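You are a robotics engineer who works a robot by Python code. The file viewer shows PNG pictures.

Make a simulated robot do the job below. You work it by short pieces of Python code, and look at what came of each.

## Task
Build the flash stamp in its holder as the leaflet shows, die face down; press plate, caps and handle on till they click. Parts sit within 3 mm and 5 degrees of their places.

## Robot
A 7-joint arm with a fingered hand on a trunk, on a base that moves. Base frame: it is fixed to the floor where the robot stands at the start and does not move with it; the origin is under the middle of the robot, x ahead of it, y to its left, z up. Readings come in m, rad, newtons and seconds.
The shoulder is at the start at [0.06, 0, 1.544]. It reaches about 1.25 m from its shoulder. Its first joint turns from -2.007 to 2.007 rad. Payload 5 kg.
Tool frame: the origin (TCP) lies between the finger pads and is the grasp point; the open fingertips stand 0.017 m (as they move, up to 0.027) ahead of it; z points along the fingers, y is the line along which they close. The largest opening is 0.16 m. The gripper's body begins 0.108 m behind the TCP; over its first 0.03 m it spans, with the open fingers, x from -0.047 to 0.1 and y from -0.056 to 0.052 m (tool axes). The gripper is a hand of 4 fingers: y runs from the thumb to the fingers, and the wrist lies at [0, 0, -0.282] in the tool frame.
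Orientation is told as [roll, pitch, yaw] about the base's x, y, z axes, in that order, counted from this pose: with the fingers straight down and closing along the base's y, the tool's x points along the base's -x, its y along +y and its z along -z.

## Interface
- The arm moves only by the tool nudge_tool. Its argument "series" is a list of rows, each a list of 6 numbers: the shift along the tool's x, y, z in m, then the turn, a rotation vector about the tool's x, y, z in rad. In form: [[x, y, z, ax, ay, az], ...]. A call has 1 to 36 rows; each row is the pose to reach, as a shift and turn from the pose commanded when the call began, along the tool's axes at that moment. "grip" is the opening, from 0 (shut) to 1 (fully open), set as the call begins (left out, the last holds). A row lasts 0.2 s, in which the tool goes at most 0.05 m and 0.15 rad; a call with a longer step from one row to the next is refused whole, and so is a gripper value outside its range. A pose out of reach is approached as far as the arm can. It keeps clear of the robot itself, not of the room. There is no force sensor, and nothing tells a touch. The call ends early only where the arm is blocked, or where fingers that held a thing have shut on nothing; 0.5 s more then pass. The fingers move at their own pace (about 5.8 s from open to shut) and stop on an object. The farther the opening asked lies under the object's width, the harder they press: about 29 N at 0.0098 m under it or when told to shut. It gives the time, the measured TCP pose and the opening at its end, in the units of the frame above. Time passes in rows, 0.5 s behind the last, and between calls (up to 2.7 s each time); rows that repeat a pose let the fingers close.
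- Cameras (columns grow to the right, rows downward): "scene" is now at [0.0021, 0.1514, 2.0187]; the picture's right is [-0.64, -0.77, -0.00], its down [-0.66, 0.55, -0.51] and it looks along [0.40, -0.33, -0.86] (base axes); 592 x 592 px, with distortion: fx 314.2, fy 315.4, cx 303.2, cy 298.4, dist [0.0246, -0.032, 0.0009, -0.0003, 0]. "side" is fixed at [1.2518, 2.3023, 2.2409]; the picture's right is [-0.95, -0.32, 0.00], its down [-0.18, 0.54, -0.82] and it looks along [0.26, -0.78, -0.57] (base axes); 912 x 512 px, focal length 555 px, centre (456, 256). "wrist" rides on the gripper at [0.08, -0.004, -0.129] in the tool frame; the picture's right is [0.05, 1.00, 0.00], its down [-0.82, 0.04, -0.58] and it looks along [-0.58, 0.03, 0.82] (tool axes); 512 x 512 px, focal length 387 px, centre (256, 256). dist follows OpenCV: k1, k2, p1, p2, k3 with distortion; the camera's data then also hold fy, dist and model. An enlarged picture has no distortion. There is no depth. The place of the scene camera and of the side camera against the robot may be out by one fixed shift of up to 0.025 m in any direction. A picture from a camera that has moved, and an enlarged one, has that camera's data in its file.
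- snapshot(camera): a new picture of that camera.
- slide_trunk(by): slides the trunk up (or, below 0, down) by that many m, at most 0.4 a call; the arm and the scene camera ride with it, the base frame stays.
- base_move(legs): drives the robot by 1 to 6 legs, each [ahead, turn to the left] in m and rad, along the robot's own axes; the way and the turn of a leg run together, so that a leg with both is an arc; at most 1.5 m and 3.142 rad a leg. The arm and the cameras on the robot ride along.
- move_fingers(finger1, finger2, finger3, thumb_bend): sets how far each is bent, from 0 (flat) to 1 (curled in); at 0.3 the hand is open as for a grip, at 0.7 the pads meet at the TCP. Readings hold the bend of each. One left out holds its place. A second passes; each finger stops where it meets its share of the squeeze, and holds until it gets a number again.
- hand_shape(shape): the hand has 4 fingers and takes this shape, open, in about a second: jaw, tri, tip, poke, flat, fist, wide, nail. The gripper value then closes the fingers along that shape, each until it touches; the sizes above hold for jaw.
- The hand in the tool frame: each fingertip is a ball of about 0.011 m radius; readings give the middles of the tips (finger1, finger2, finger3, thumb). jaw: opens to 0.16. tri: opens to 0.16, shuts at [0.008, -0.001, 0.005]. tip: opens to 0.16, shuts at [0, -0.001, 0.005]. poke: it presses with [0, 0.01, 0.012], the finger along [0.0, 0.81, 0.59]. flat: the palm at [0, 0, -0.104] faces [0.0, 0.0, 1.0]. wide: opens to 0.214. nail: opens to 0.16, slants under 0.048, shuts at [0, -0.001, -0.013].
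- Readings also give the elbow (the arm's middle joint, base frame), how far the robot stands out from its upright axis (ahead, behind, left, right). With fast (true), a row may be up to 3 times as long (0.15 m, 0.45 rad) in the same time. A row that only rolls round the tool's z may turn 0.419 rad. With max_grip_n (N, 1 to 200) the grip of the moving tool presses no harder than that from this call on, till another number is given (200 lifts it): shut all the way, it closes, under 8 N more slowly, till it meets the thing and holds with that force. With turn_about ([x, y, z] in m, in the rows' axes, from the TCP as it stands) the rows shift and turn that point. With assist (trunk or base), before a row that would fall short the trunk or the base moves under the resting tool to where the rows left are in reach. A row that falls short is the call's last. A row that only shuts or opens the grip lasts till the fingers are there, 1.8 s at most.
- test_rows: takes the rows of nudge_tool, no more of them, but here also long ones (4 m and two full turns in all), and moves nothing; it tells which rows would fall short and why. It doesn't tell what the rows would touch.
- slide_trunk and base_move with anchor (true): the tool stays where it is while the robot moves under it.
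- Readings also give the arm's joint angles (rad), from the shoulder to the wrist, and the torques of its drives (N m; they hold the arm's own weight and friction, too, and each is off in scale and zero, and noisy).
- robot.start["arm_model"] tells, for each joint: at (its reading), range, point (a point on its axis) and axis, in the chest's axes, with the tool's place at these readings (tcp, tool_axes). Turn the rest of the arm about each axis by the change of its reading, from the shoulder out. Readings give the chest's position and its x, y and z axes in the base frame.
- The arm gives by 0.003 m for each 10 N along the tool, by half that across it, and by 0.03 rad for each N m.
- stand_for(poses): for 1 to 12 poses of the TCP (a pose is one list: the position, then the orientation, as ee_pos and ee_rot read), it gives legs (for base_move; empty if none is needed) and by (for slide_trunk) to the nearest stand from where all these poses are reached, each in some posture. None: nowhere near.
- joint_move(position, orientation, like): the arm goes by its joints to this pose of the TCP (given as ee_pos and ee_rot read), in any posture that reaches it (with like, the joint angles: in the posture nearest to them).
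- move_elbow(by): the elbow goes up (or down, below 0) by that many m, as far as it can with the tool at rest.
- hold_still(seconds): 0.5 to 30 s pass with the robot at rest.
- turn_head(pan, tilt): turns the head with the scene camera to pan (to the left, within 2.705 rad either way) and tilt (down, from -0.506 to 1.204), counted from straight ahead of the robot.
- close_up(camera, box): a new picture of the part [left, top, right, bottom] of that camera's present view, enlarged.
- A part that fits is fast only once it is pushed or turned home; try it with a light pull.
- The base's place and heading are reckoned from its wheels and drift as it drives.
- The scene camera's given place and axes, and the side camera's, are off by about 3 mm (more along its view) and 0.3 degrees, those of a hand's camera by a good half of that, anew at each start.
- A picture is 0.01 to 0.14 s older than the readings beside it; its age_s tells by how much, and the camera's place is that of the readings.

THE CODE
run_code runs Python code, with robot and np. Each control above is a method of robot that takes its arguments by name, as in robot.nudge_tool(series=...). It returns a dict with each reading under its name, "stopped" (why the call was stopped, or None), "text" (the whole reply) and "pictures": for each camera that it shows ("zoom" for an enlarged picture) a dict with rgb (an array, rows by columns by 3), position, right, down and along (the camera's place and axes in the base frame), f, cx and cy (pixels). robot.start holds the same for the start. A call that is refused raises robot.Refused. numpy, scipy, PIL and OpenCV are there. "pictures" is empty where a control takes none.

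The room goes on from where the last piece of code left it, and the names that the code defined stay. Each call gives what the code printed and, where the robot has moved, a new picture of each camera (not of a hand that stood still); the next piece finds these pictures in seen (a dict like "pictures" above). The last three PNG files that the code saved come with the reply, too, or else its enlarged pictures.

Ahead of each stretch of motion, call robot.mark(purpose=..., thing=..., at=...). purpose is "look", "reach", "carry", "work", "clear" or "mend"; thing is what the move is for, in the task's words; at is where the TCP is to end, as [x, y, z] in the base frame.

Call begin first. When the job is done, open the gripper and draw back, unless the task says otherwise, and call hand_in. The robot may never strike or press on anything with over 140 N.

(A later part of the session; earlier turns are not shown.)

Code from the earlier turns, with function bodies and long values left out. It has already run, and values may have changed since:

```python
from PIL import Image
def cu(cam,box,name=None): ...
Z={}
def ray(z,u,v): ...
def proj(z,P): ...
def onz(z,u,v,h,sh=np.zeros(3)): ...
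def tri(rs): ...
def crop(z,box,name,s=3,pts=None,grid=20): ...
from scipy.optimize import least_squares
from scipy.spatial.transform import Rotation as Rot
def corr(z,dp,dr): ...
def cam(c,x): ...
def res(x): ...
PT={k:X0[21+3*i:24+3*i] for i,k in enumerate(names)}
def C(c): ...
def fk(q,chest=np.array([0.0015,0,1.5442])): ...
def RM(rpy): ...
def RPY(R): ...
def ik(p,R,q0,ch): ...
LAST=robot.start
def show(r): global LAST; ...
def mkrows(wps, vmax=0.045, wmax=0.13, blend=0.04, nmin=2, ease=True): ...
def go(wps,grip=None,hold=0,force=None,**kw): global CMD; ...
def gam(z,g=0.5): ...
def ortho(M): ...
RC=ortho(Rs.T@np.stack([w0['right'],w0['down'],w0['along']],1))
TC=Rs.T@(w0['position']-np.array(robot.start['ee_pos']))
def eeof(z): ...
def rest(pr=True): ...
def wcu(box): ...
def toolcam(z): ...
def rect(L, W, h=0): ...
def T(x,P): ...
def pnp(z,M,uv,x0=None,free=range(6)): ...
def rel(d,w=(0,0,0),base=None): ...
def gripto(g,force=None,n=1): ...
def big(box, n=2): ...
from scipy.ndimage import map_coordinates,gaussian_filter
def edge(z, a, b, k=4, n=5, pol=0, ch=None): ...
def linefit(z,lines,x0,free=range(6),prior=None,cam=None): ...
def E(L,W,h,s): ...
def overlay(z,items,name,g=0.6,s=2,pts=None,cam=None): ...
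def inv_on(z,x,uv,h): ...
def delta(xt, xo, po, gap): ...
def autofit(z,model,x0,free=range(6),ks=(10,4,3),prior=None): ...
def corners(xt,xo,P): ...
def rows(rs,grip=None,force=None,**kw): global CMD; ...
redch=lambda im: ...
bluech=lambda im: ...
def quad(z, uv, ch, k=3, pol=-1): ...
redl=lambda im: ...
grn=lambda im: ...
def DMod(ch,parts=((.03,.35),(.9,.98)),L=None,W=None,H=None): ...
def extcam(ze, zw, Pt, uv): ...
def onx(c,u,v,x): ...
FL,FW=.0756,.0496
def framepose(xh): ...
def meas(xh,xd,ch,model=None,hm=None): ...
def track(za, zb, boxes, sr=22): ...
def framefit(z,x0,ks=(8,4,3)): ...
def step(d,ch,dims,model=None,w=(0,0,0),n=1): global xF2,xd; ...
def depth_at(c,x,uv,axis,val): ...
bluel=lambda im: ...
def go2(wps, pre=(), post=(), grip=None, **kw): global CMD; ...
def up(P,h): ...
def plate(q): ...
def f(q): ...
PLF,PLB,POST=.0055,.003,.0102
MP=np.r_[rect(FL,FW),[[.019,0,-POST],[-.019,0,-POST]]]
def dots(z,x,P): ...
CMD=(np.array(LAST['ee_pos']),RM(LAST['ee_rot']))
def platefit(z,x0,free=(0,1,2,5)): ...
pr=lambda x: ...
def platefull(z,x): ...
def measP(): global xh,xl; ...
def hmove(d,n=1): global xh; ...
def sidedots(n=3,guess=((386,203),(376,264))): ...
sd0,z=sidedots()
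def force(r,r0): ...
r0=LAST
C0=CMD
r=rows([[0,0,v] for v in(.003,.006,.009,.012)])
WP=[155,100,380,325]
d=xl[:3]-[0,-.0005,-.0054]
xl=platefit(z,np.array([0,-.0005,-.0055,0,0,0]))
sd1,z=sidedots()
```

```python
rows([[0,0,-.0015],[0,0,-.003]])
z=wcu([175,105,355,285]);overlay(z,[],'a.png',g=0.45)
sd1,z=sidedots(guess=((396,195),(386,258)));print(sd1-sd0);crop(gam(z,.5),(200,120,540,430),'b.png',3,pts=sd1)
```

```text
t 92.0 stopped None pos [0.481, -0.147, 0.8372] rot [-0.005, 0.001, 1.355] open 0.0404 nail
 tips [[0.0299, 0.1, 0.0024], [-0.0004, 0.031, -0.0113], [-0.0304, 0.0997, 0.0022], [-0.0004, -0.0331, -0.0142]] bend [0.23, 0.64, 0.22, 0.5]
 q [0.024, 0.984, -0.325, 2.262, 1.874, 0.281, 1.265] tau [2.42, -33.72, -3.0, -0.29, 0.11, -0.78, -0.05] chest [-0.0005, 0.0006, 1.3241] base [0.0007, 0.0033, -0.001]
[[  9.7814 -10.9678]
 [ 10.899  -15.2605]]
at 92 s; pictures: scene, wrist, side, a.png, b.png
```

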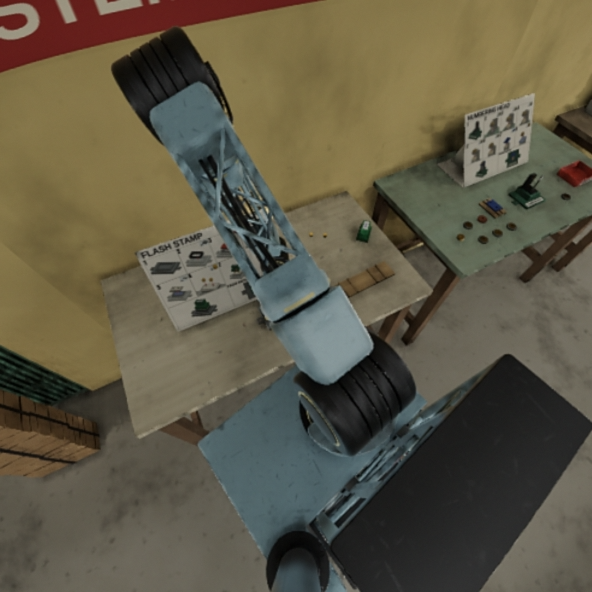

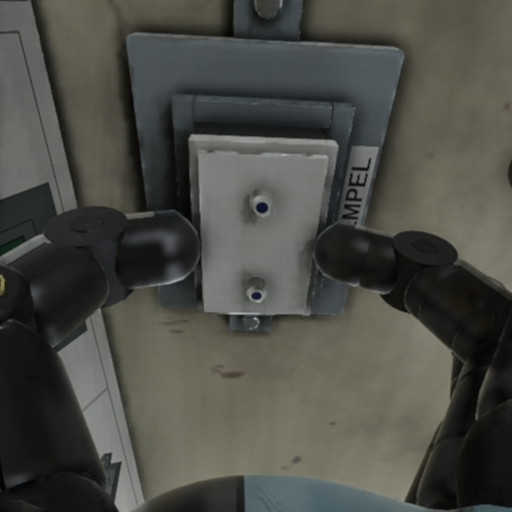

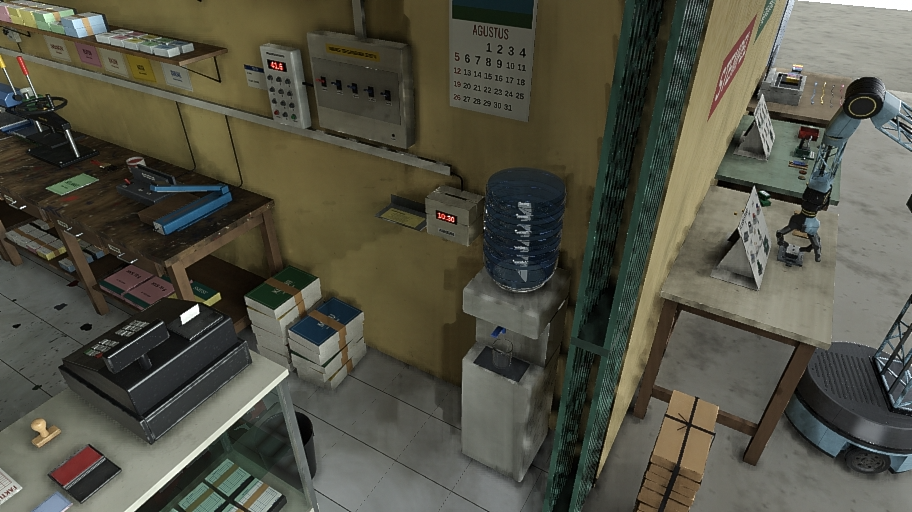

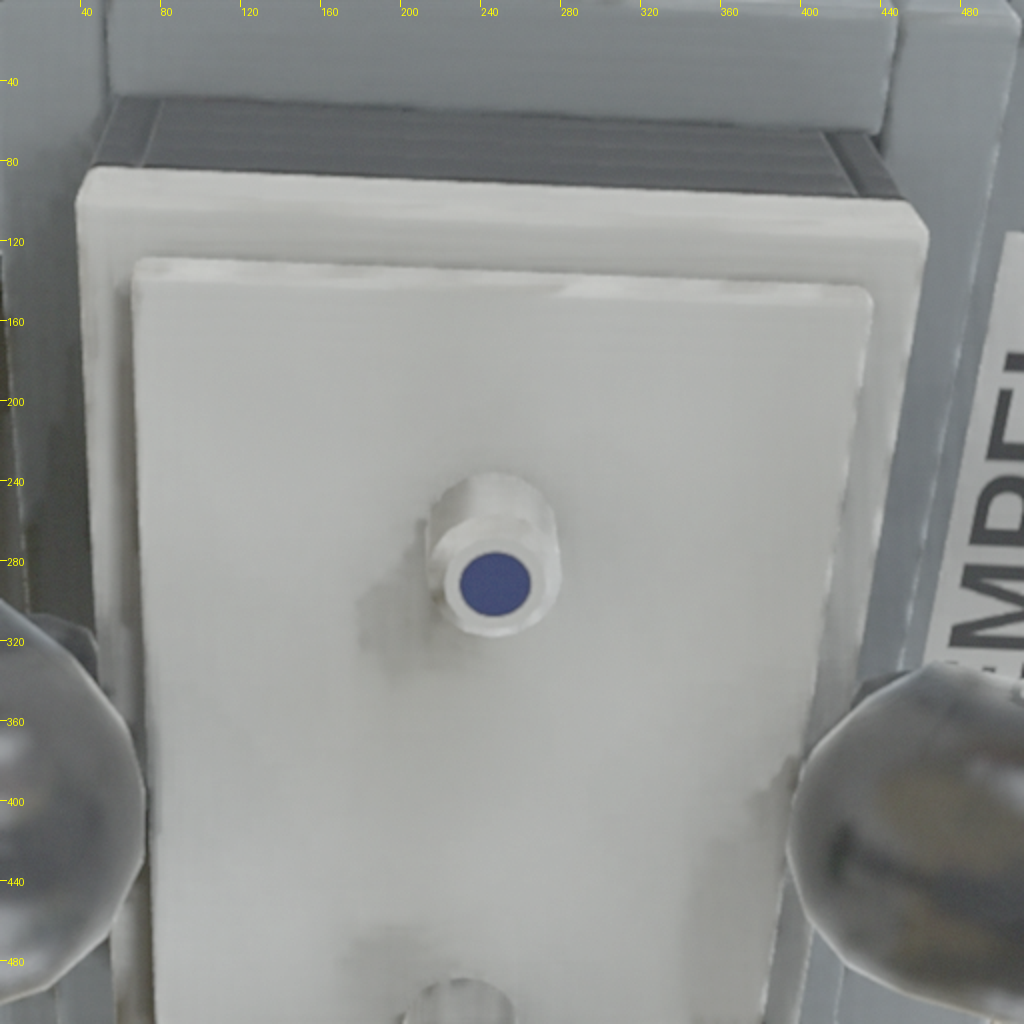

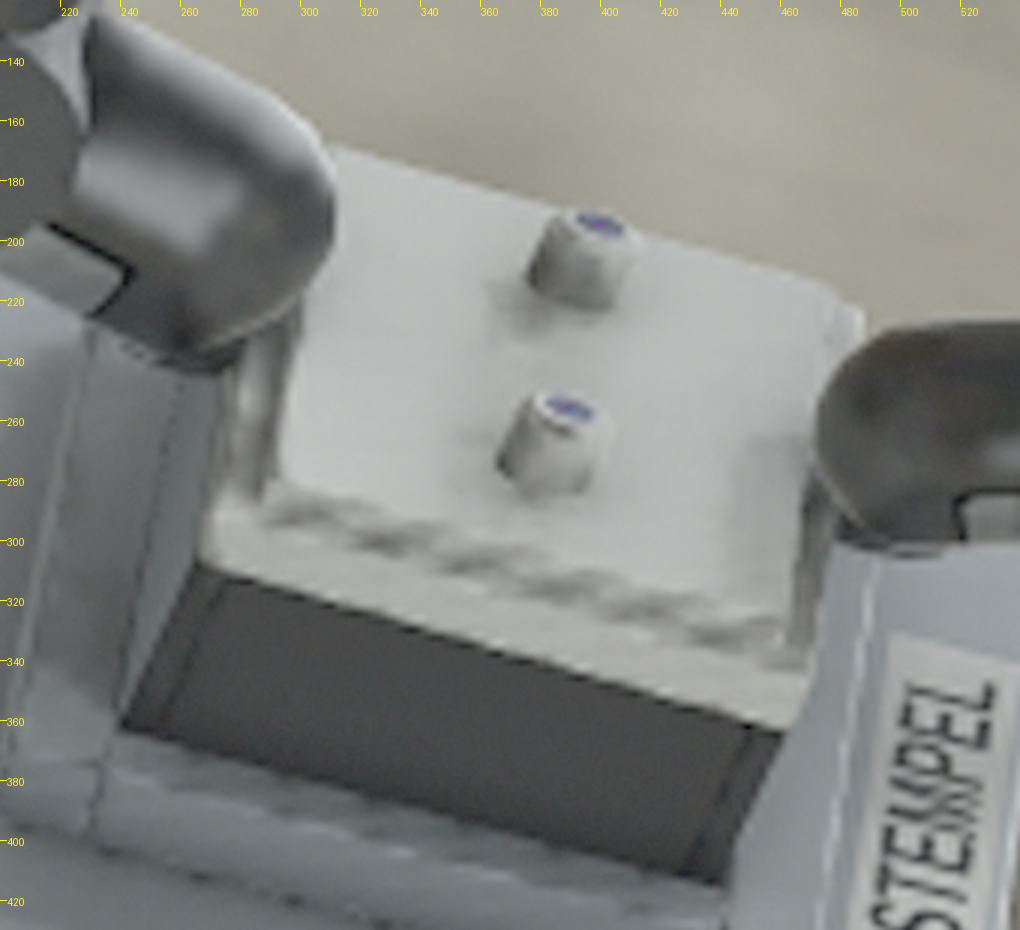

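```python
rows([[0,0,.003],[0,0,.0056]])
robot.mark(purpose='clear',thing='plate',at=(CMD[0]+[0,0,.04]).tolist())
gripto(0.29)
sd1,z=sidedots();print(sd1-sd0)
z=Z['w40']=wcu(WP);xl40=platefit(z,np.array([-.001,0,-.0055,0,0,0]));print(xl40);C40=CMD
if np.abs(sd1-sd0)[:,1].max()<2.5:
    RCAP=RM([0,0,1.36])@Rot.from_rotvec([-.05,0,0]).as_matrix();p=CMD[0]
    robot.mark(purpose='reach',thing='cap',at=[0.649,-0.508,0.803])
    go([([p[0],p[1],0.868],CMD[1]),([0.483,-0.2,0.875],RCAP)],blend=0.02)
    go([([0.50,-0.35,0.875],RCAP),([0.64,-0.499,0.86],RCAP),([0.649,-0.508,0.828],RCAP)],blend=0.06,grip=0.145)
    p,R=rest()
    z=Z['w41']=wcu([196,150,316,270]);overlay(z,[],'a.png',g=0.8,pts=proj(toolcam(z),z['tips']))
```

```text
t 92.7 stopped None pos [0.4806, -0.1463, 0.8339] rot [-0.004, 0.0, 1.354] open 0.0405 nail
 tips [[0.0299, 0.1, 0.0024], [-0.0006, 0.0311, -0.0123], [-0.0304, 0.0997, 0.0022], [-0.0004, -0.0331, -0.0142]] bend [0.23, 0.64, 0.22, 0.5]
 q [0.021, 0.997, -0.326, 2.255, 1.885, 0.286, 1.258] tau [2.38, -32.82, -3.65, 0.12, 0.06, -0.82, 0.02] chest [-0.0008, 0.0008, 1.3242] base [0.0007, 0.0033, -0.001]
t 94.0 stopped None pos [0.4809, -0.1463, 0.832] rot [-0.006, 0.001, 1.354] open 0.0485 nail
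 tips [[0.0305, 0.1132, -0.006], [0.0, 0.0339, -0.0116], [-0.0302, 0.1118, -0.0055], [-0.0001, -0.0366, -0.014]] bend [0.12, 0.62, 0.13, 0.46]
 q [0.017, 1.0, -0.328, 2.255, 1.892, 0.29, 1.253] tau [2.72, -34.15, -3.89, -0.99, 0.15, -0.5, 0.05] chest [-0.0006, 0.0006, 1.3241] base [0.0007, 0.0033, -0.001]
[[1.6375 0.2546]
 [1.5084 0.07  ]]
[-0.0019 -0.0003 -0.006   0.      0.     -0.0051]
t 95.3 stopped None pos [0.4821, -0.2012, 0.8747] rot [0.051, -0.006, 1.365] open 0.0475 nail
 tips [[0.0298, 0.125, -0.0155], [0.0002, 0.034, -0.0112], [-0.03, 0.1238, -0.0149], [-0.0001, -0.0366, -0.014]] bend [0.01, 0.62, 0.02, 0.46]
 q [0.075, 0.929, -0.401, 2.21, 1.286, 0.33, 1.737] tau [1.54, -33.42, -3.76, -2.59, 0.05, -0.4, -0.14] chest [-0.0005, 0.0004, 1.3243] base [0.0007, 0.0033, -0.001]
 rows 4 err [-0.0009 -0.0012 -0.0003] [ 0.0061 -0.0003  0.005 ]
t 97.9 stopped None pos [0.6506, -0.5085, 0.8284] rot [0.051, -0.005, 1.366] open 0.0234 nail
 tips [[0.0298, 0.125, -0.0155], [0.0006, 0.0222, -0.0122], [-0.0302, 0.1247, -0.0151], [0.0, -0.0246, -0.0137]] bend [0.01, 0.7, 0.01, 0.55]
 q [0.323, 1.354, -0.674, 1.281, 0.904, 0.867, 2.128] tau [1.53, -45.45, -9.86, -7.91, 0.16, -0.32, -0.12] chest [-0.0006, 0.0006, 1.3243] base [0.0007, 0.0033, -0.001]
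 rows 11 err [ 0.0016 -0.0005  0.0004] [ 0.0051 -0.0001  0.006 ]
rest [ 0.6504 -0.5098  0.8268] [ 0.0511 -0.0069  1.3609] vs cmd [ 0.0014 -0.0018 -0.0012] [ 0.007  -0.0004  0.0009]
at 98 s; pictures: scene, wrist, side, a.png
```

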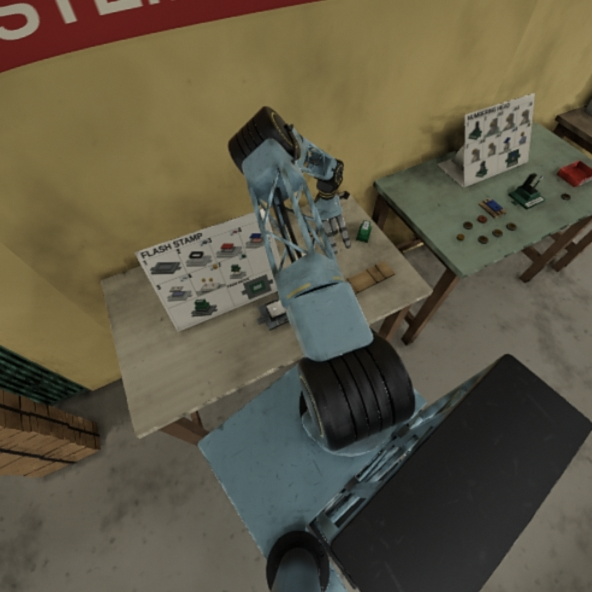

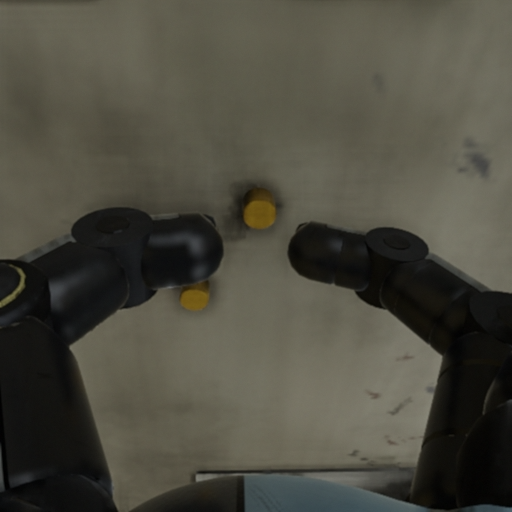

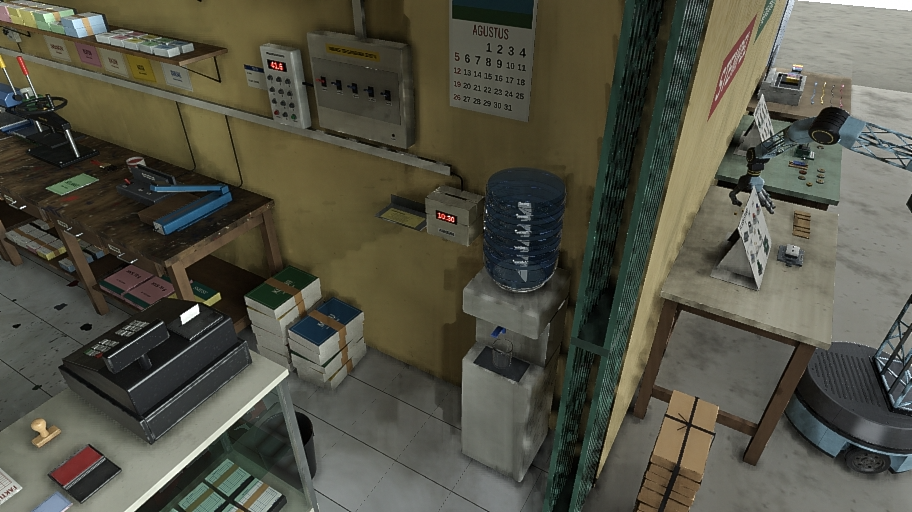

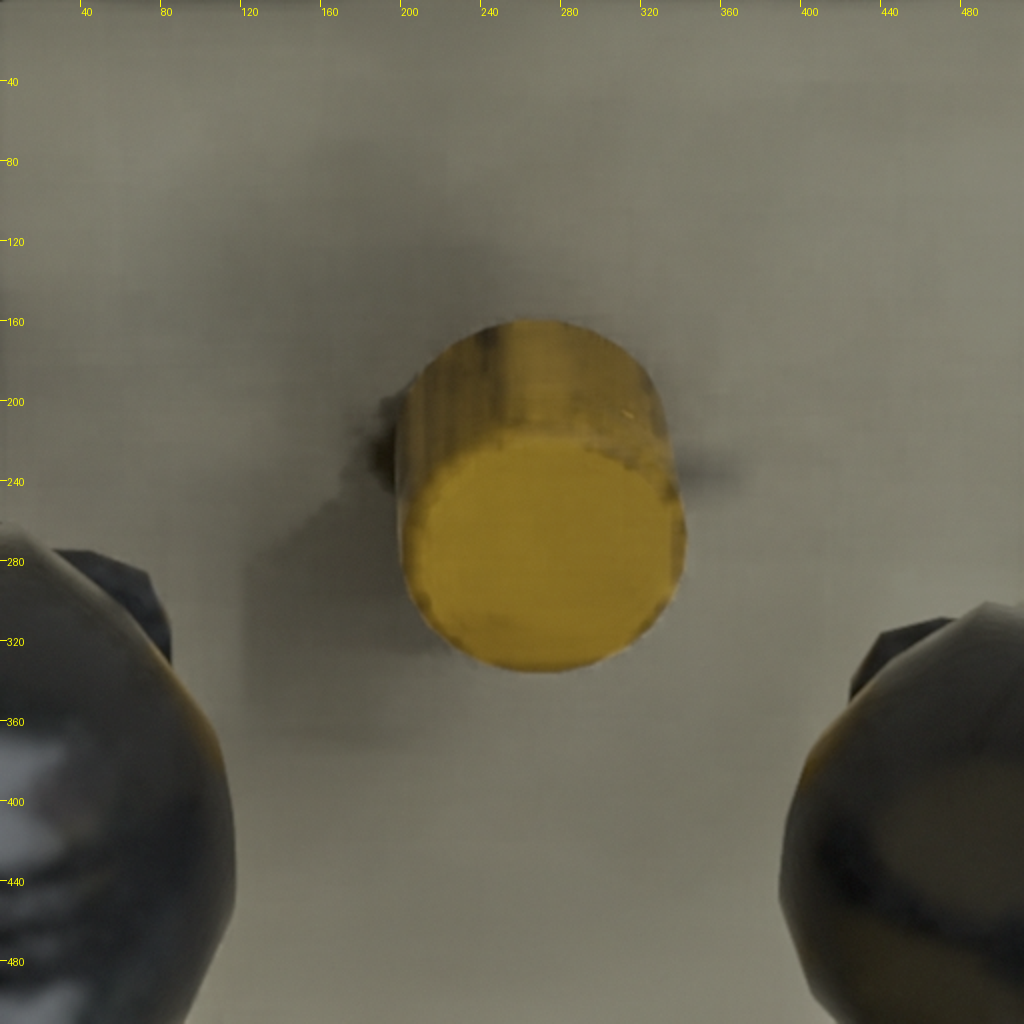

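```python
th=np.linspace(0,2*np.pi,90,endpoint=False)
def caphull(z,x,r,H,bev=.0003):
    c=np.c_[np.cos(th),np.sin(th),0*th]
    P=np.r_[c*(r-bev),c*r+[0,0,bev],c*r+[0,0,H]]
    q=proj(toolcam(z),T(x,P));from scipy.spatial import ConvexHull
    return ConvexHull(q),q
def cappts(z,x,r,H,k=10,excl=True):
    h,q=caphull(z,x,r,H);V=q[h.vertices];V=np.r_[V,V[:1]];L=np.r_[0,np.cumsum(np.linalg.norm(np.diff(V,axis=0),axis=1))]
    s=np.linspace(0,L[-1],70,endpoint=False);P=np.c_[np.interp(s,L,V[:,0]),np.interp(s,L,V[:,1])]
    t=np.roll(P,-1,0)-np.roll(P,1,0);t/=np.linalg.norm(t,axis=1)[:,None];n=np.c_[t[:,1],-t[:,0]]
    if ((P-P.mean(0))*n).sum()<0:n=-n
    im=z['rgb'].astype(float);g=gaussian_filter(im[...,0]-1.2*im[...,2],0.8);ss=np.arange(-k-3,k+3,.25);out=[]
    zc=toolcam(z);tp=proj(zc,z['tips'][[1,3]]);rad=np.array([.0118,.0135])*z['f']/((z['tips'][[1,3]]-TC)@RC[:,2])
    for p,nn in zip(P,n):
        if excl and (np.linalg.norm(tp-p,axis=1)<rad).any(): continue
        Q=p+ss[:,None]*nn-.5;pr=map_coordinates(g,[Q[:,1],Q[:,0]],order=1);gr=-gaussian_filter(pr,3,order=1);j=np.argmax(gr[12:-12])+12;out.append(p+ss[j]*nn)
    return np.array(out)
def capfit(z,x0,r,H,free=(0,1,2),ks=(30,8,4),prior=None):
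    y=np.r_[x0,r,H];free=list(free)
    for k in ks:
        P=cappts(z,y[:6],y[6],y[7],k)
        def f(v):
            y[free]=v;h,_=caphull(z,y[:6],y[6],y[7]);rr=(P@h.equations[:,:2].T+h.equations[:,2]).max(1)
            return np.r_[rr,prior(y)] if prior else rr
        s=least_squares(f,y[free].copy(),x_scale=.001,loss='soft_l1',diff_step=None);f(s.x)
    return y.copy(),np.sqrt(np.mean(s.fun**2)),P
z=Z['w41'];p,R=z['ee']
P0=onz(z,271.5,274,0.8112);x0=np.r_[R.T@(P0-p),.05,.005,0];print(P0,x0)
y,e,P=capfit(z,x0,.007,.011,free=(0,1,6,7),ks=(8,4));print(y*1000,e)
y2,e,P=capfit(z,y[:6],y[6],y[7],free=(0,1,3,6,7),ks=(4,));print(y2*1000,e)
y3,e,P=capfit(z,y[:6],.007,y[7],free=(0,1,2,7),ks=(4,));print(y3*1000,e)
h,q=caphull(z,y[:6],y[6],y[7]);overlay(z,[],'a.png',g=.8,pts=P)
zz=Z['w_caps'];print('start view dia',41.5/zz['f']*((PT['cap1']-zz['position'])@zz['along']))
```

```text
[ 0.6489 -0.5084  0.8112] [-0.0009  0.001   0.0157  0.05    0.005   0.    ]
[-1.2543  1.1481 15.6719 50.      5.      0.      7.1245 11.8285] 1.1849632577437494
[-1.2647  1.1174 15.6719 43.1762  5.      0.      7.1172 11.8783] 1.069601591680726
[ 0.1396  1.045  13.1509 50.      5.      0.      7.     11.6483] 1.3457610877217647
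start view dia 0.014524531177515548
at 98 s; pictures: a.png
```

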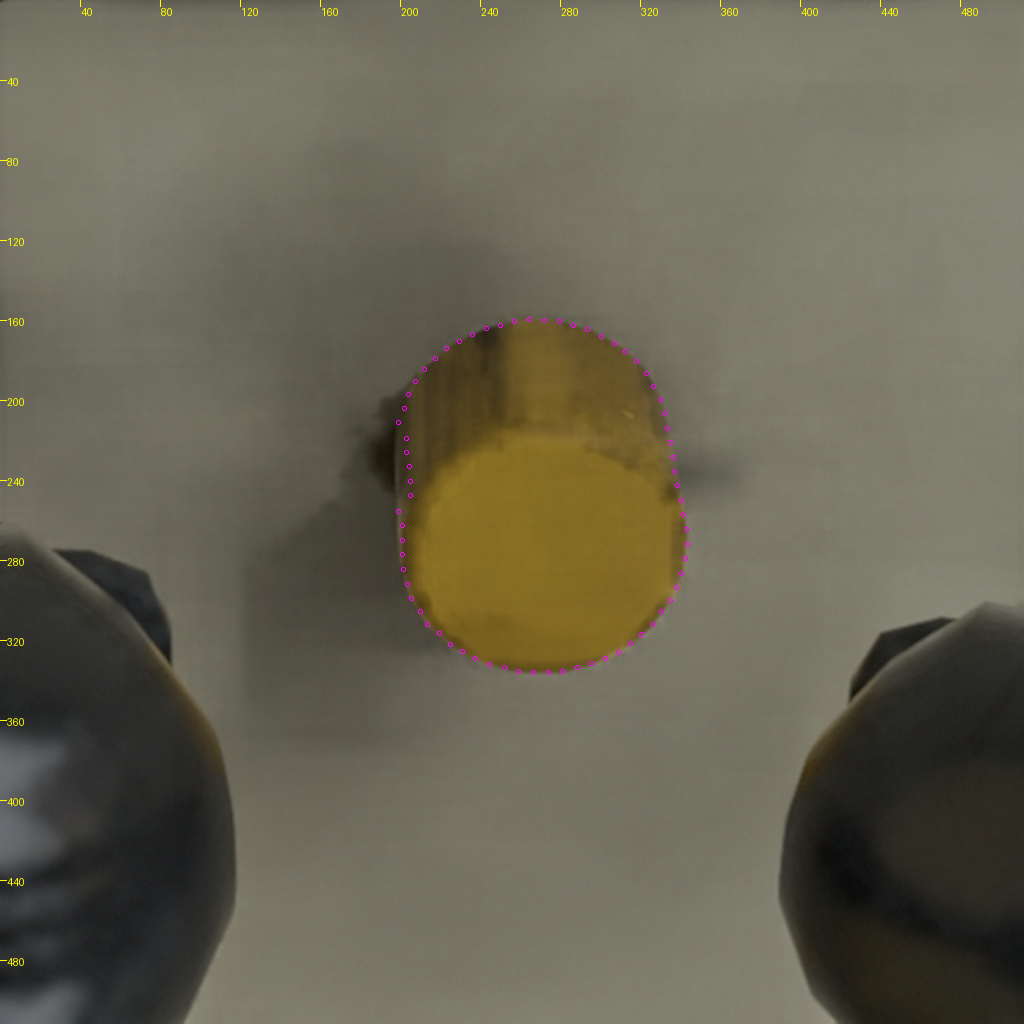

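```python
CR,CHH=.00713,.0119
d=np.array([-.001,.0014,.0255])
go([rel(d)],vmax=.009)
p,R=rest()
WC=[198,185,318,305]
z=Z['w42']=wcu(WC);y,e,P=capfit(z,np.r_[y[:3]-d,.047,.005,0],CR,CHH);print(y*1000,e,p+R@y[:3])
overlay(z,[],'a.png',g=.7,pts=np.r_[P,proj(toolcam(z),z['tips'])])
```

```text
t 99.1 stopped None pos [0.6481, -0.5057, 0.8016] rot [0.051, -0.004, 1.364] open 0.0234 nail
 tips [[0.0298, 0.125, -0.0155], [0.0006, 0.0222, -0.0122], [-0.0302, 0.1247, -0.0151], [0.0, -0.0246, -0.0137]] bend [0.01, 0.7, 0.01, 0.55]
 q [0.323, 1.391, -0.672, 1.269, 0.937, 0.848, 2.114] tau [1.57, -46.81, -8.04, -8.39, 0.07, -0.27, -0.23] chest [-0.0003, -0.002, 1.3241] base [0.0007, 0.0033, -0.001]
 rows 5 err [ 0.0015  0.0008 -0.001 ] [0.0041 0.0001 0.004 ]
rest [ 0.6479 -0.5069  0.8023] [ 0.0492 -0.0041  1.3629] vs cmd [ 0.0013 -0.0004 -0.0003] [ 0.0039 -0.0016  0.0029]
[ 0.2609 -0.5948 -9.8159 47.      5.      0.      7.13   11.9   ] 1.7340723374116742 [ 0.6489 -0.5074  0.8121]
at 99 s; pictures: scene, wrist, side, a.png
```

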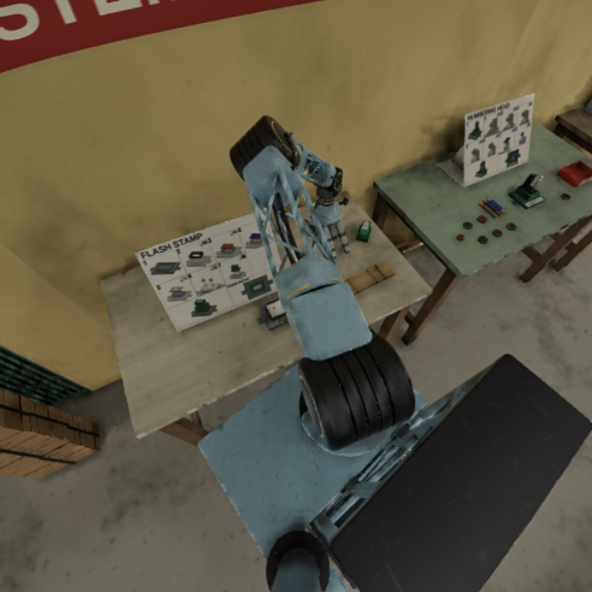

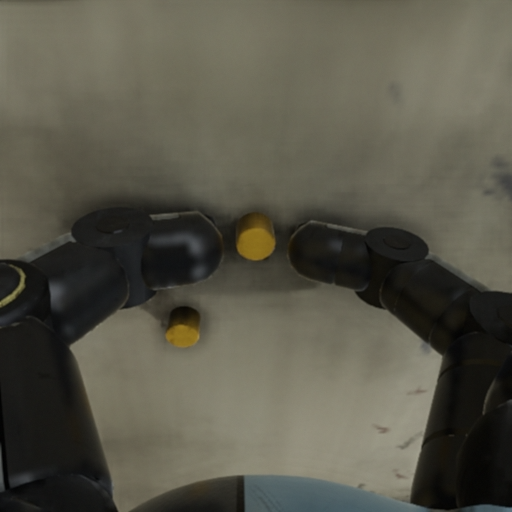

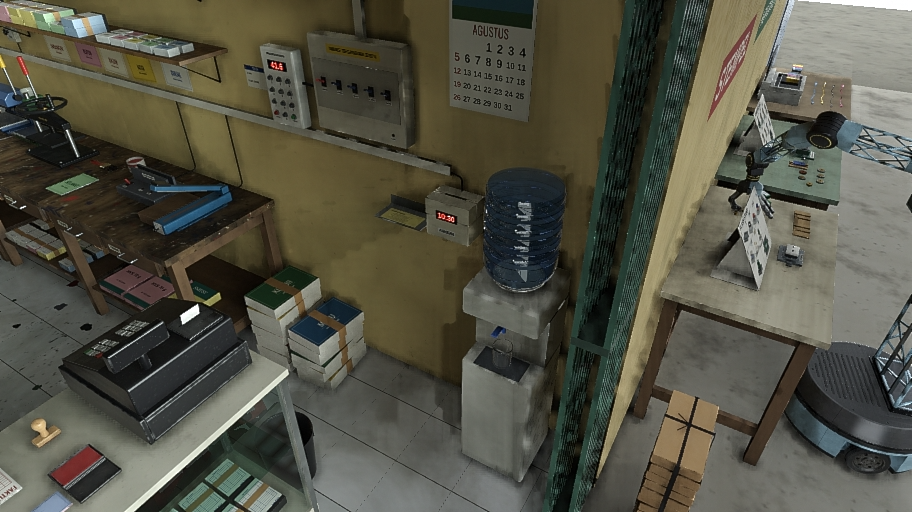

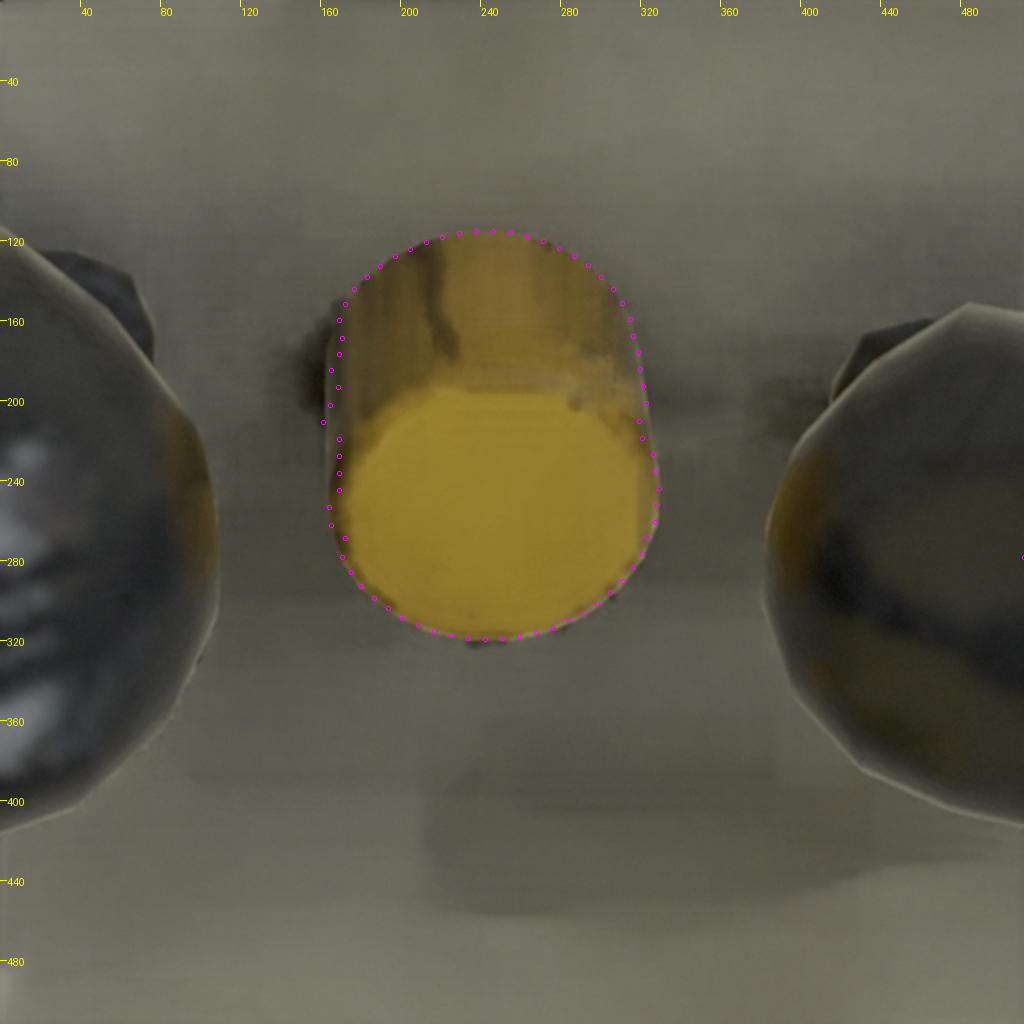

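```python
rows([[0,0,.0018],[0,0,.0033]])
p,R=rest()
z=Z['w43']=wcu(WC);y,e,P=capfit(z,np.r_[y[:2],-.0128,.047,.005,0],CR,CHH,free=(0,1));print(y*1000,e,p+R@y[:3])
overlay(z,[],'a.png',g=.7,pts=np.r_[P,proj(toolcam(z),z['tips'])])
```

```text
t 99.9 stopped None pos [0.6472, -0.5046, 0.8003] rot [0.048, -0.004, 1.365] open 0.0234 nail
 tips [[0.0298, 0.125, -0.0155], [0.0006, 0.0222, -0.0122], [-0.0302, 0.1247, -0.0151], [0.0, -0.0246, -0.0137]] bend [0.01, 0.7, 0.01, 0.55]
 q [0.325, 1.393, -0.668, 1.269, 0.939, 0.843, 2.112] tau [2.84, -45.18, -9.07, -6.33, 0.15, -0.08, -0.02] chest [-0.0004, -0.0017, 1.3241] base [0.0007, 0.0033, -0.001]
rest [ 0.6466 -0.5065  0.7994] [ 0.0479 -0.0036  1.3623] vs cmd [ 0.0002 -0.0001  0.0001] [ 0.0031 -0.0028  0.0023]
[  1.5981  -1.0333 -12.8     47.       5.       0.       7.13    11.9   ] 1.5645763432872553 [ 0.6479 -0.5085  0.8121]
at 100 s; pictures: scene, wrist, side, a.png
```

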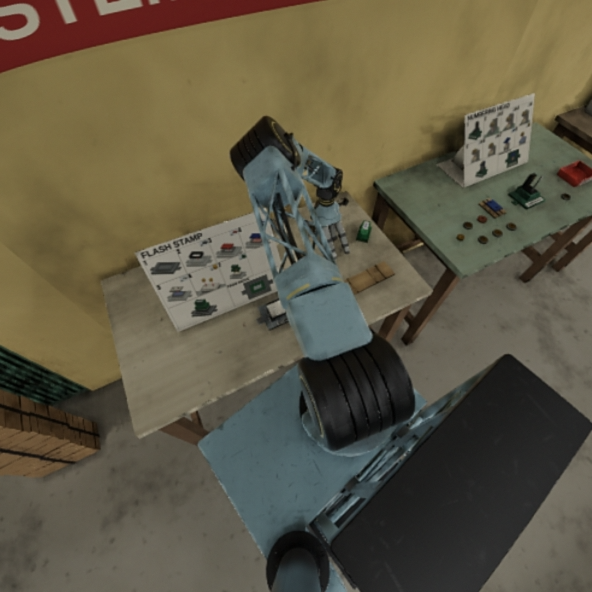

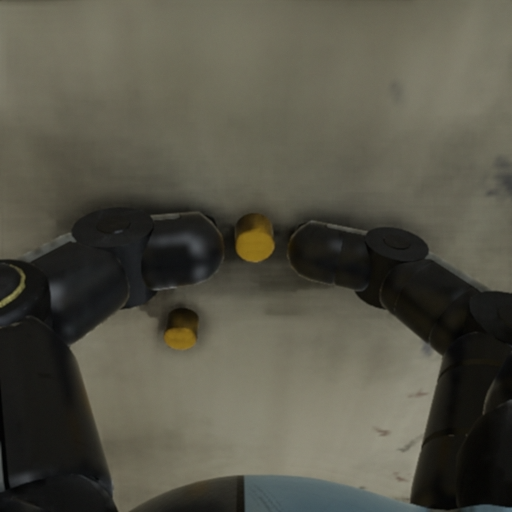

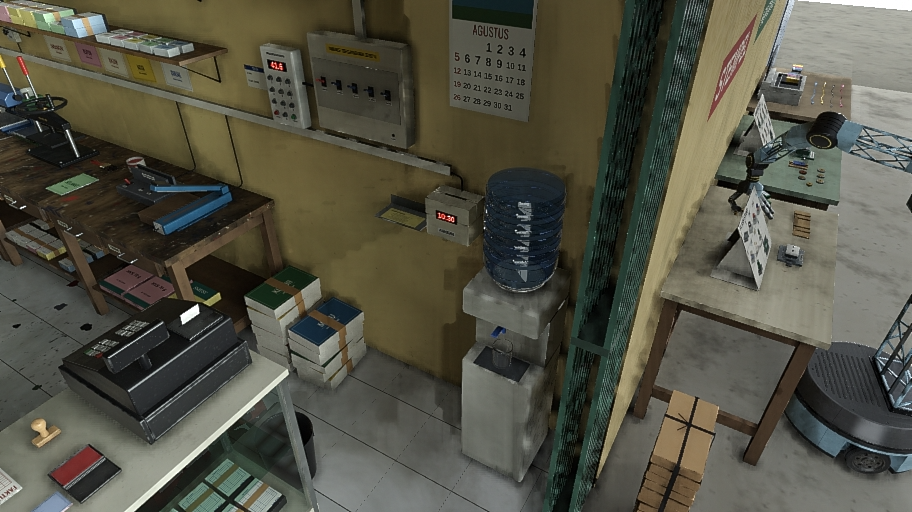

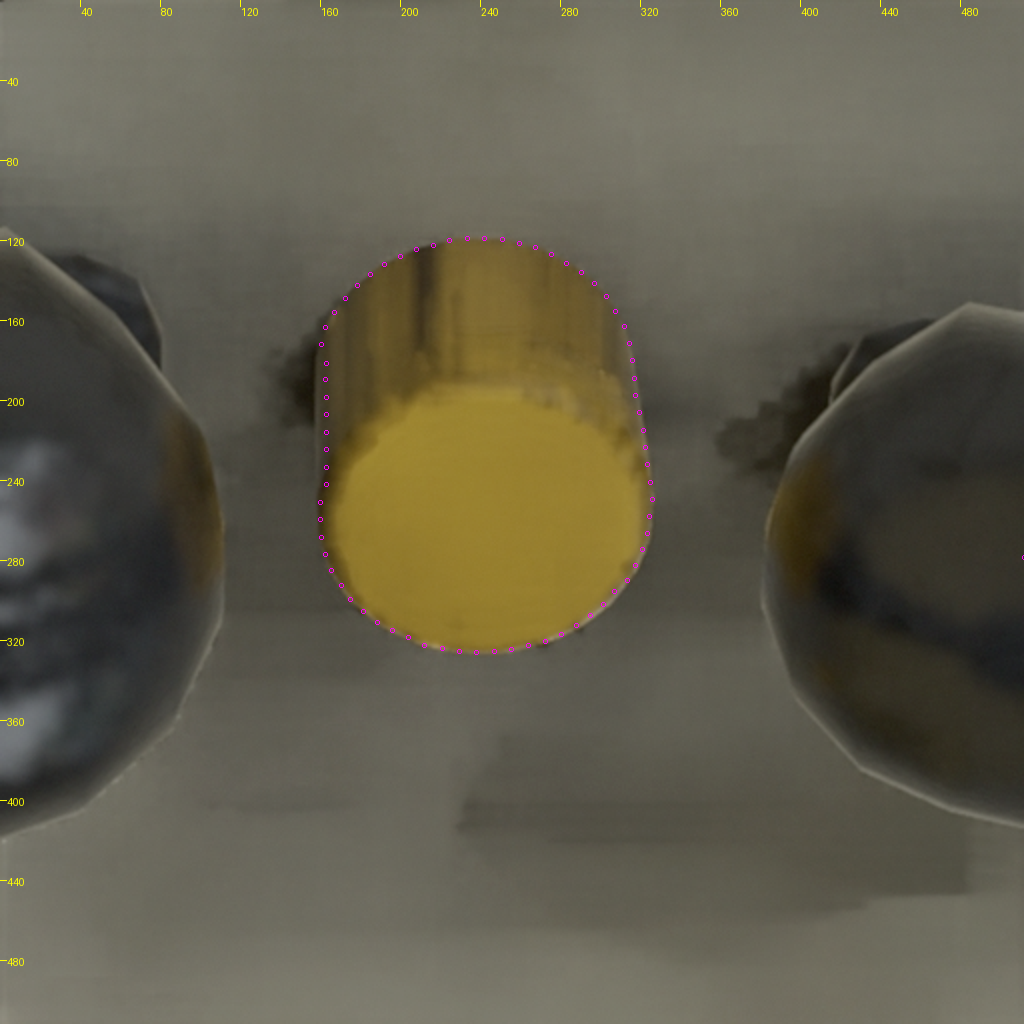

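```python
C_cap1=CMD
gripto(0,force=5)
z=Z['w44']=wcu(WC);overlay(z,[],'a.png',g=.7)
if 0.008<LAST['opening']<0.017:
    robot.mark(purpose='carry',thing='cap',at=[0.485,-0.126,0.843])
    v=CMD[1].T@[0,0,1.];rows([v*h for h in(.005,.013,.021)])
z=Z['w45']=wcu(WC);y,e,P=capfit(z,y[:6],CR,CHH,free=(0,1,3,4),ks=(12,4));print(y*1000,e)
overlay(z,[],'b.png',g=.7,pts=np.r_[P,proj(toolcam(z),z['tips'])])
```

```text
t 101.4 stopped None pos [0.6471, -0.5046, 0.8] rot [0.048, -0.004, 1.365] open 0.0094 nail
 tips [[0.0291, 0.1141, -0.0061], [-0.0005, 0.0137, -0.0118], [-0.0304, 0.1132, -0.0062], [0.0001, -0.0195, -0.0139]] bend [0.11, 0.73, 0.11, 0.57]
 q [0.325, 1.395, -0.668, 1.269, 0.939, 0.843, 2.112] tau [2.74, -45.7, -9.67, -6.44, -0.18, -0.26, -0.07] chest [-0.0004, -0.0017, 1.324] base [0.0007, 0.0033, -0.001]
t 102.4 stopped None pos [0.6482, -0.5053, 0.8202] rot [0.048, -0.004, 1.365] open 0.0093 nail
 tips [[0.0306, 0.1103, -0.0045], [-0.0005, 0.0137, -0.0118], [-0.0304, 0.1091, -0.0034], [0.0001, -0.0195, -0.0139]] bend [0.13, 0.73, 0.15, 0.58]
 q [0.316, 1.36, -0.677, 1.293, 0.927, 0.855, 2.11] tau [2.13, -46.36, -9.88, -7.68, 0.02, -0.23, 0.01] chest [-0.0004, -0.0017, 1.324] base [0.0007, 0.0033, -0.001]
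[  2.1534  -2.0479 -12.8     36.5249 -27.2883   0.       7.13    11.9   ] 0.30252502451908947
at 102 s; pictures: scene, wrist, side, a.png, b.png
```

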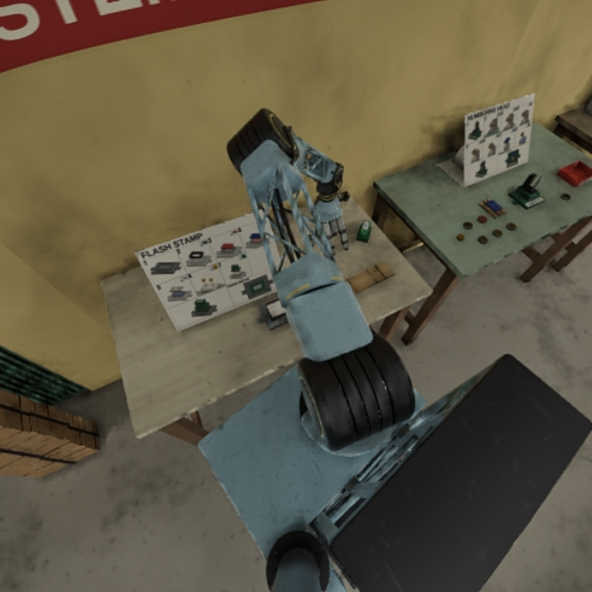

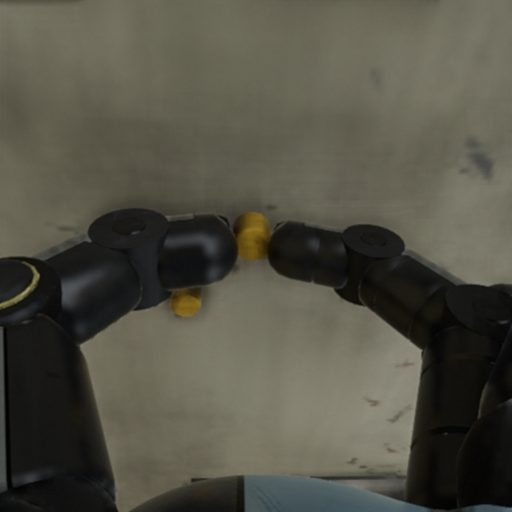

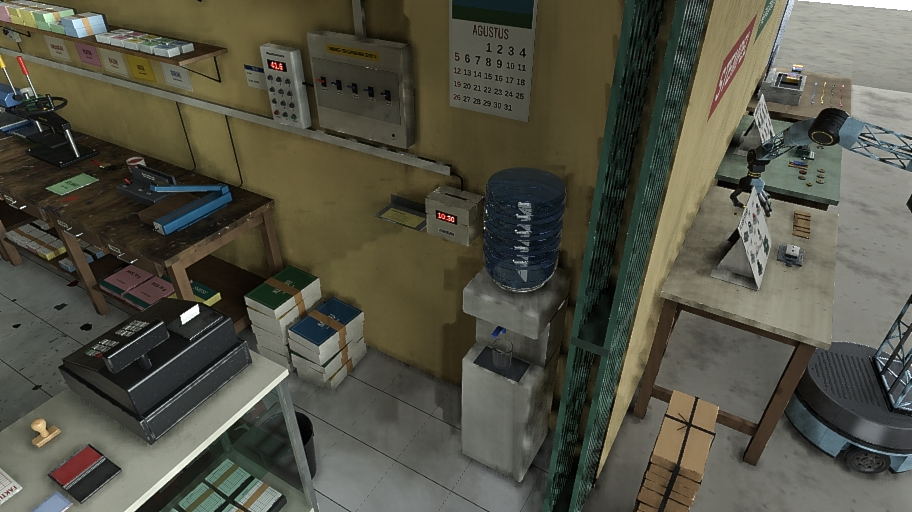

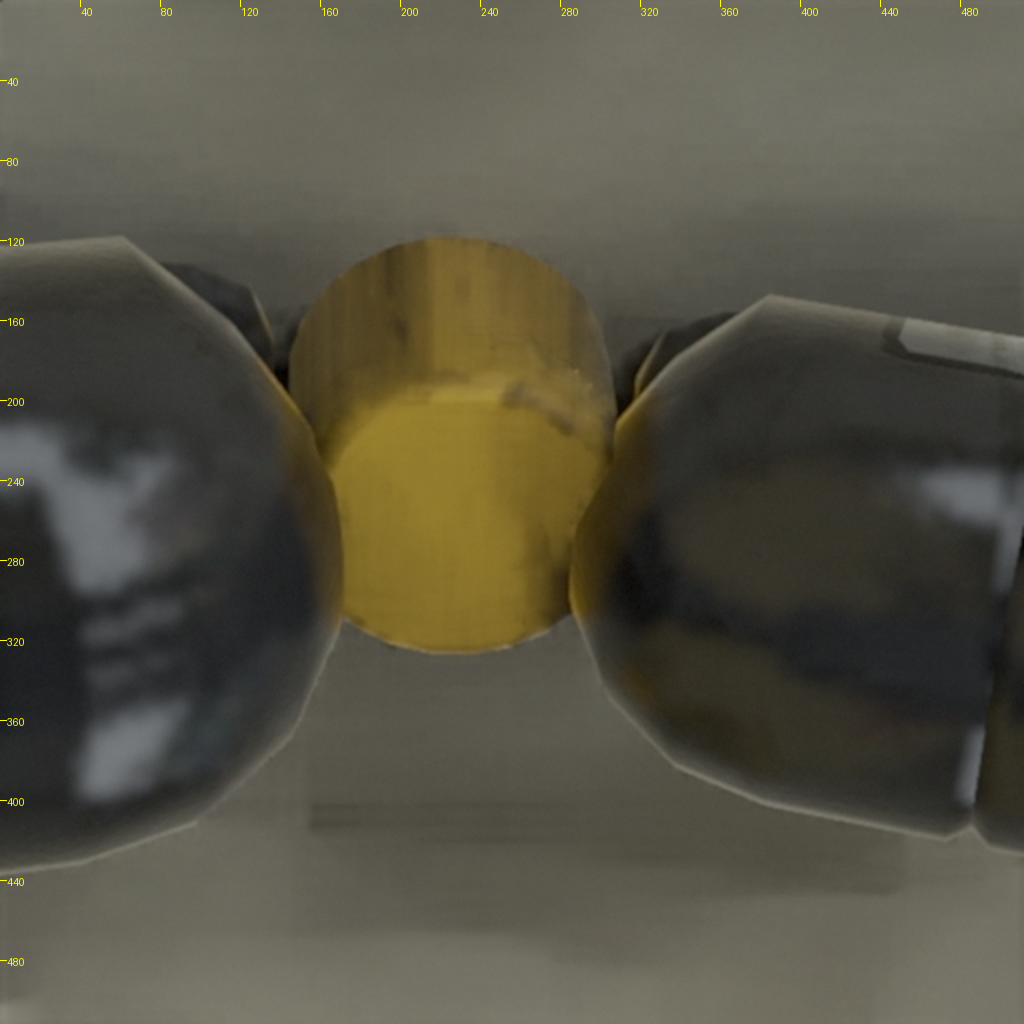

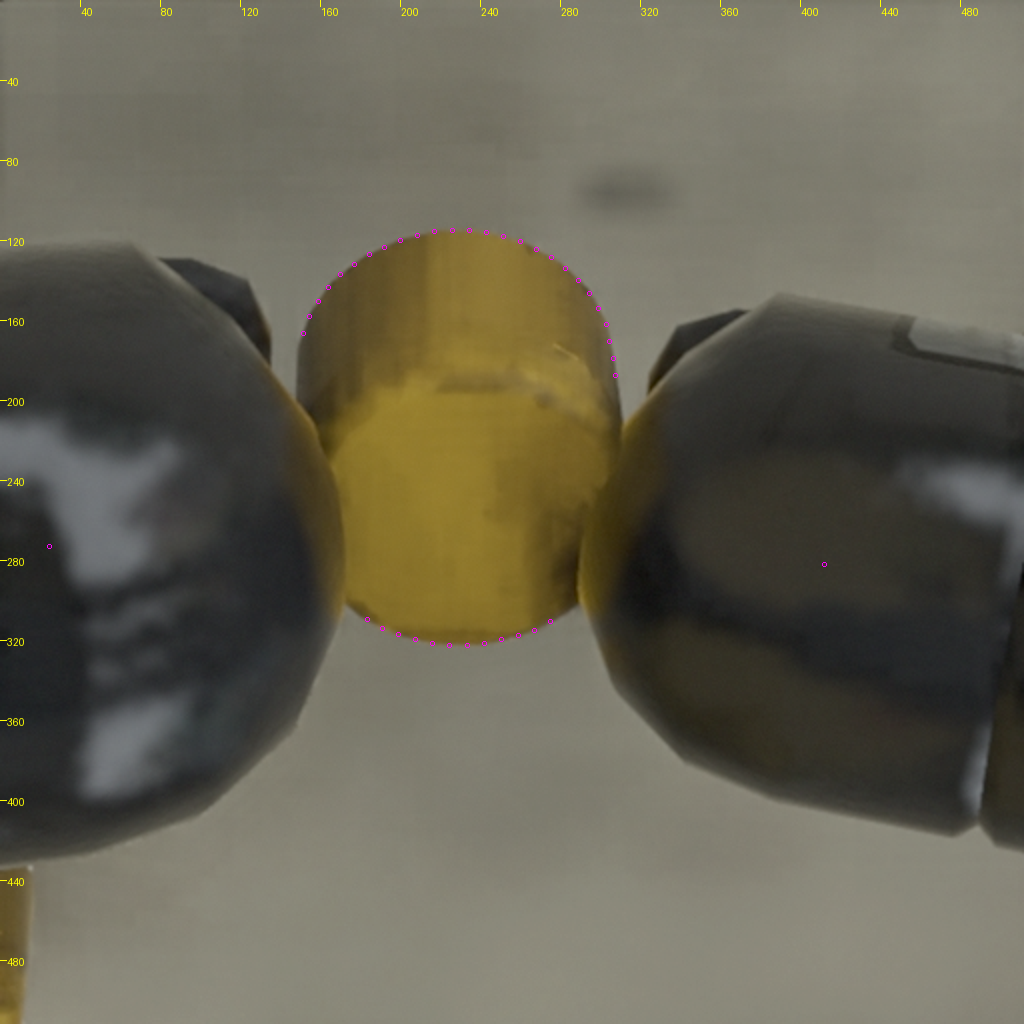

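```python
y,e,P=capfit(Z['w45'],np.r_[y[:2],-.0116,.045,.004,0],CR,CHH,free=(0,1,3,6,7),ks=(12,4));print(y*1000,e)
xc=y[:6].copy();CR,CHH=y[6],y[7]
def capgoal(xc,sx,gap):
    post=C40[0]+C40[1]@np.array([-.001+sx*.019,-.0005,-.0157])
    return (post+[0,0,gap]-RCAP@T(xc,np.array([0,0,CHH])),RCAP)
w=capgoal(xc,-1,.006);print(w[0]);p=CMD[0]
robot.mark(purpose='carry',thing='cap',at=(w[0]-[0,0,.013]).tolist())
go2([([p[0]-.005,p[1]+.005,0.86],RCAP),([0.50,-0.35,0.882],RCAP),([w[0][0],w[0][1]-.005,0.885],RCAP),up(w,.010)],post=[up(w,.004),w],blend=0.05,vmax=.042)
WP=[150,85,390,325]
def dot1(z,x,i): return dots(z,x,MP[4+i:5+i])[0]
z=Z['f']=wcu(WP)
x0=np.r_[T(xc,np.array([0,0,CHH+.006+POST]))+[.019,0,0],.047,0,0]
overlay(z,[(T(x0,rect(FL,FW)),'red')],'a.png',g=.7)
z=Z['sd']=cu('side',[778,234,818,256]);Image.fromarray(gam(z,.7)['rgb']).save('b.png')
z=Z['c']=wcu(WC);y,e,P=capfit(z,xc,CR,CHH,free=(0,1,3,4),ks=(12,4));print(y*1000,e)
```

```text
[  1.2144  -1.9765 -11.6     42.9324   4.       0.       7.2094  11.7432] 0.25897028903802116
[ 0.4837 -0.1251  0.8557]
t 106.1 stopped None pos [0.4826, -0.1242, 0.8587] rot [0.048, -0.004, 1.365] open 0.0091 nail
 tips [[0.0302, 0.1096, -0.0037], [0.0004, 0.0135, -0.0109], [-0.0304, 0.1097, -0.0034], [0.0001, -0.0195, -0.0139]] bend [0.15, 0.73, 0.14, 0.57]
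 q [0.028, 0.929, -0.274, 2.255, 1.456, 0.223, 1.688] tau [2.7, -34.27, -4.03, -1.69, 0.22, -0.54, -0.07] chest [-0.0001, 0.0009, 1.3249] base [0.0007, 0.0033, -0.001]
 rows 16 err [-0.0011  0.0009  0.003 ]
[  1.0485  -2.2266 -11.6     65.4802  25.1591   0.       7.2094  11.7432] 0.3507683864658821
at 106 s; pictures: scene, wrist, side, a.png, b.png
```

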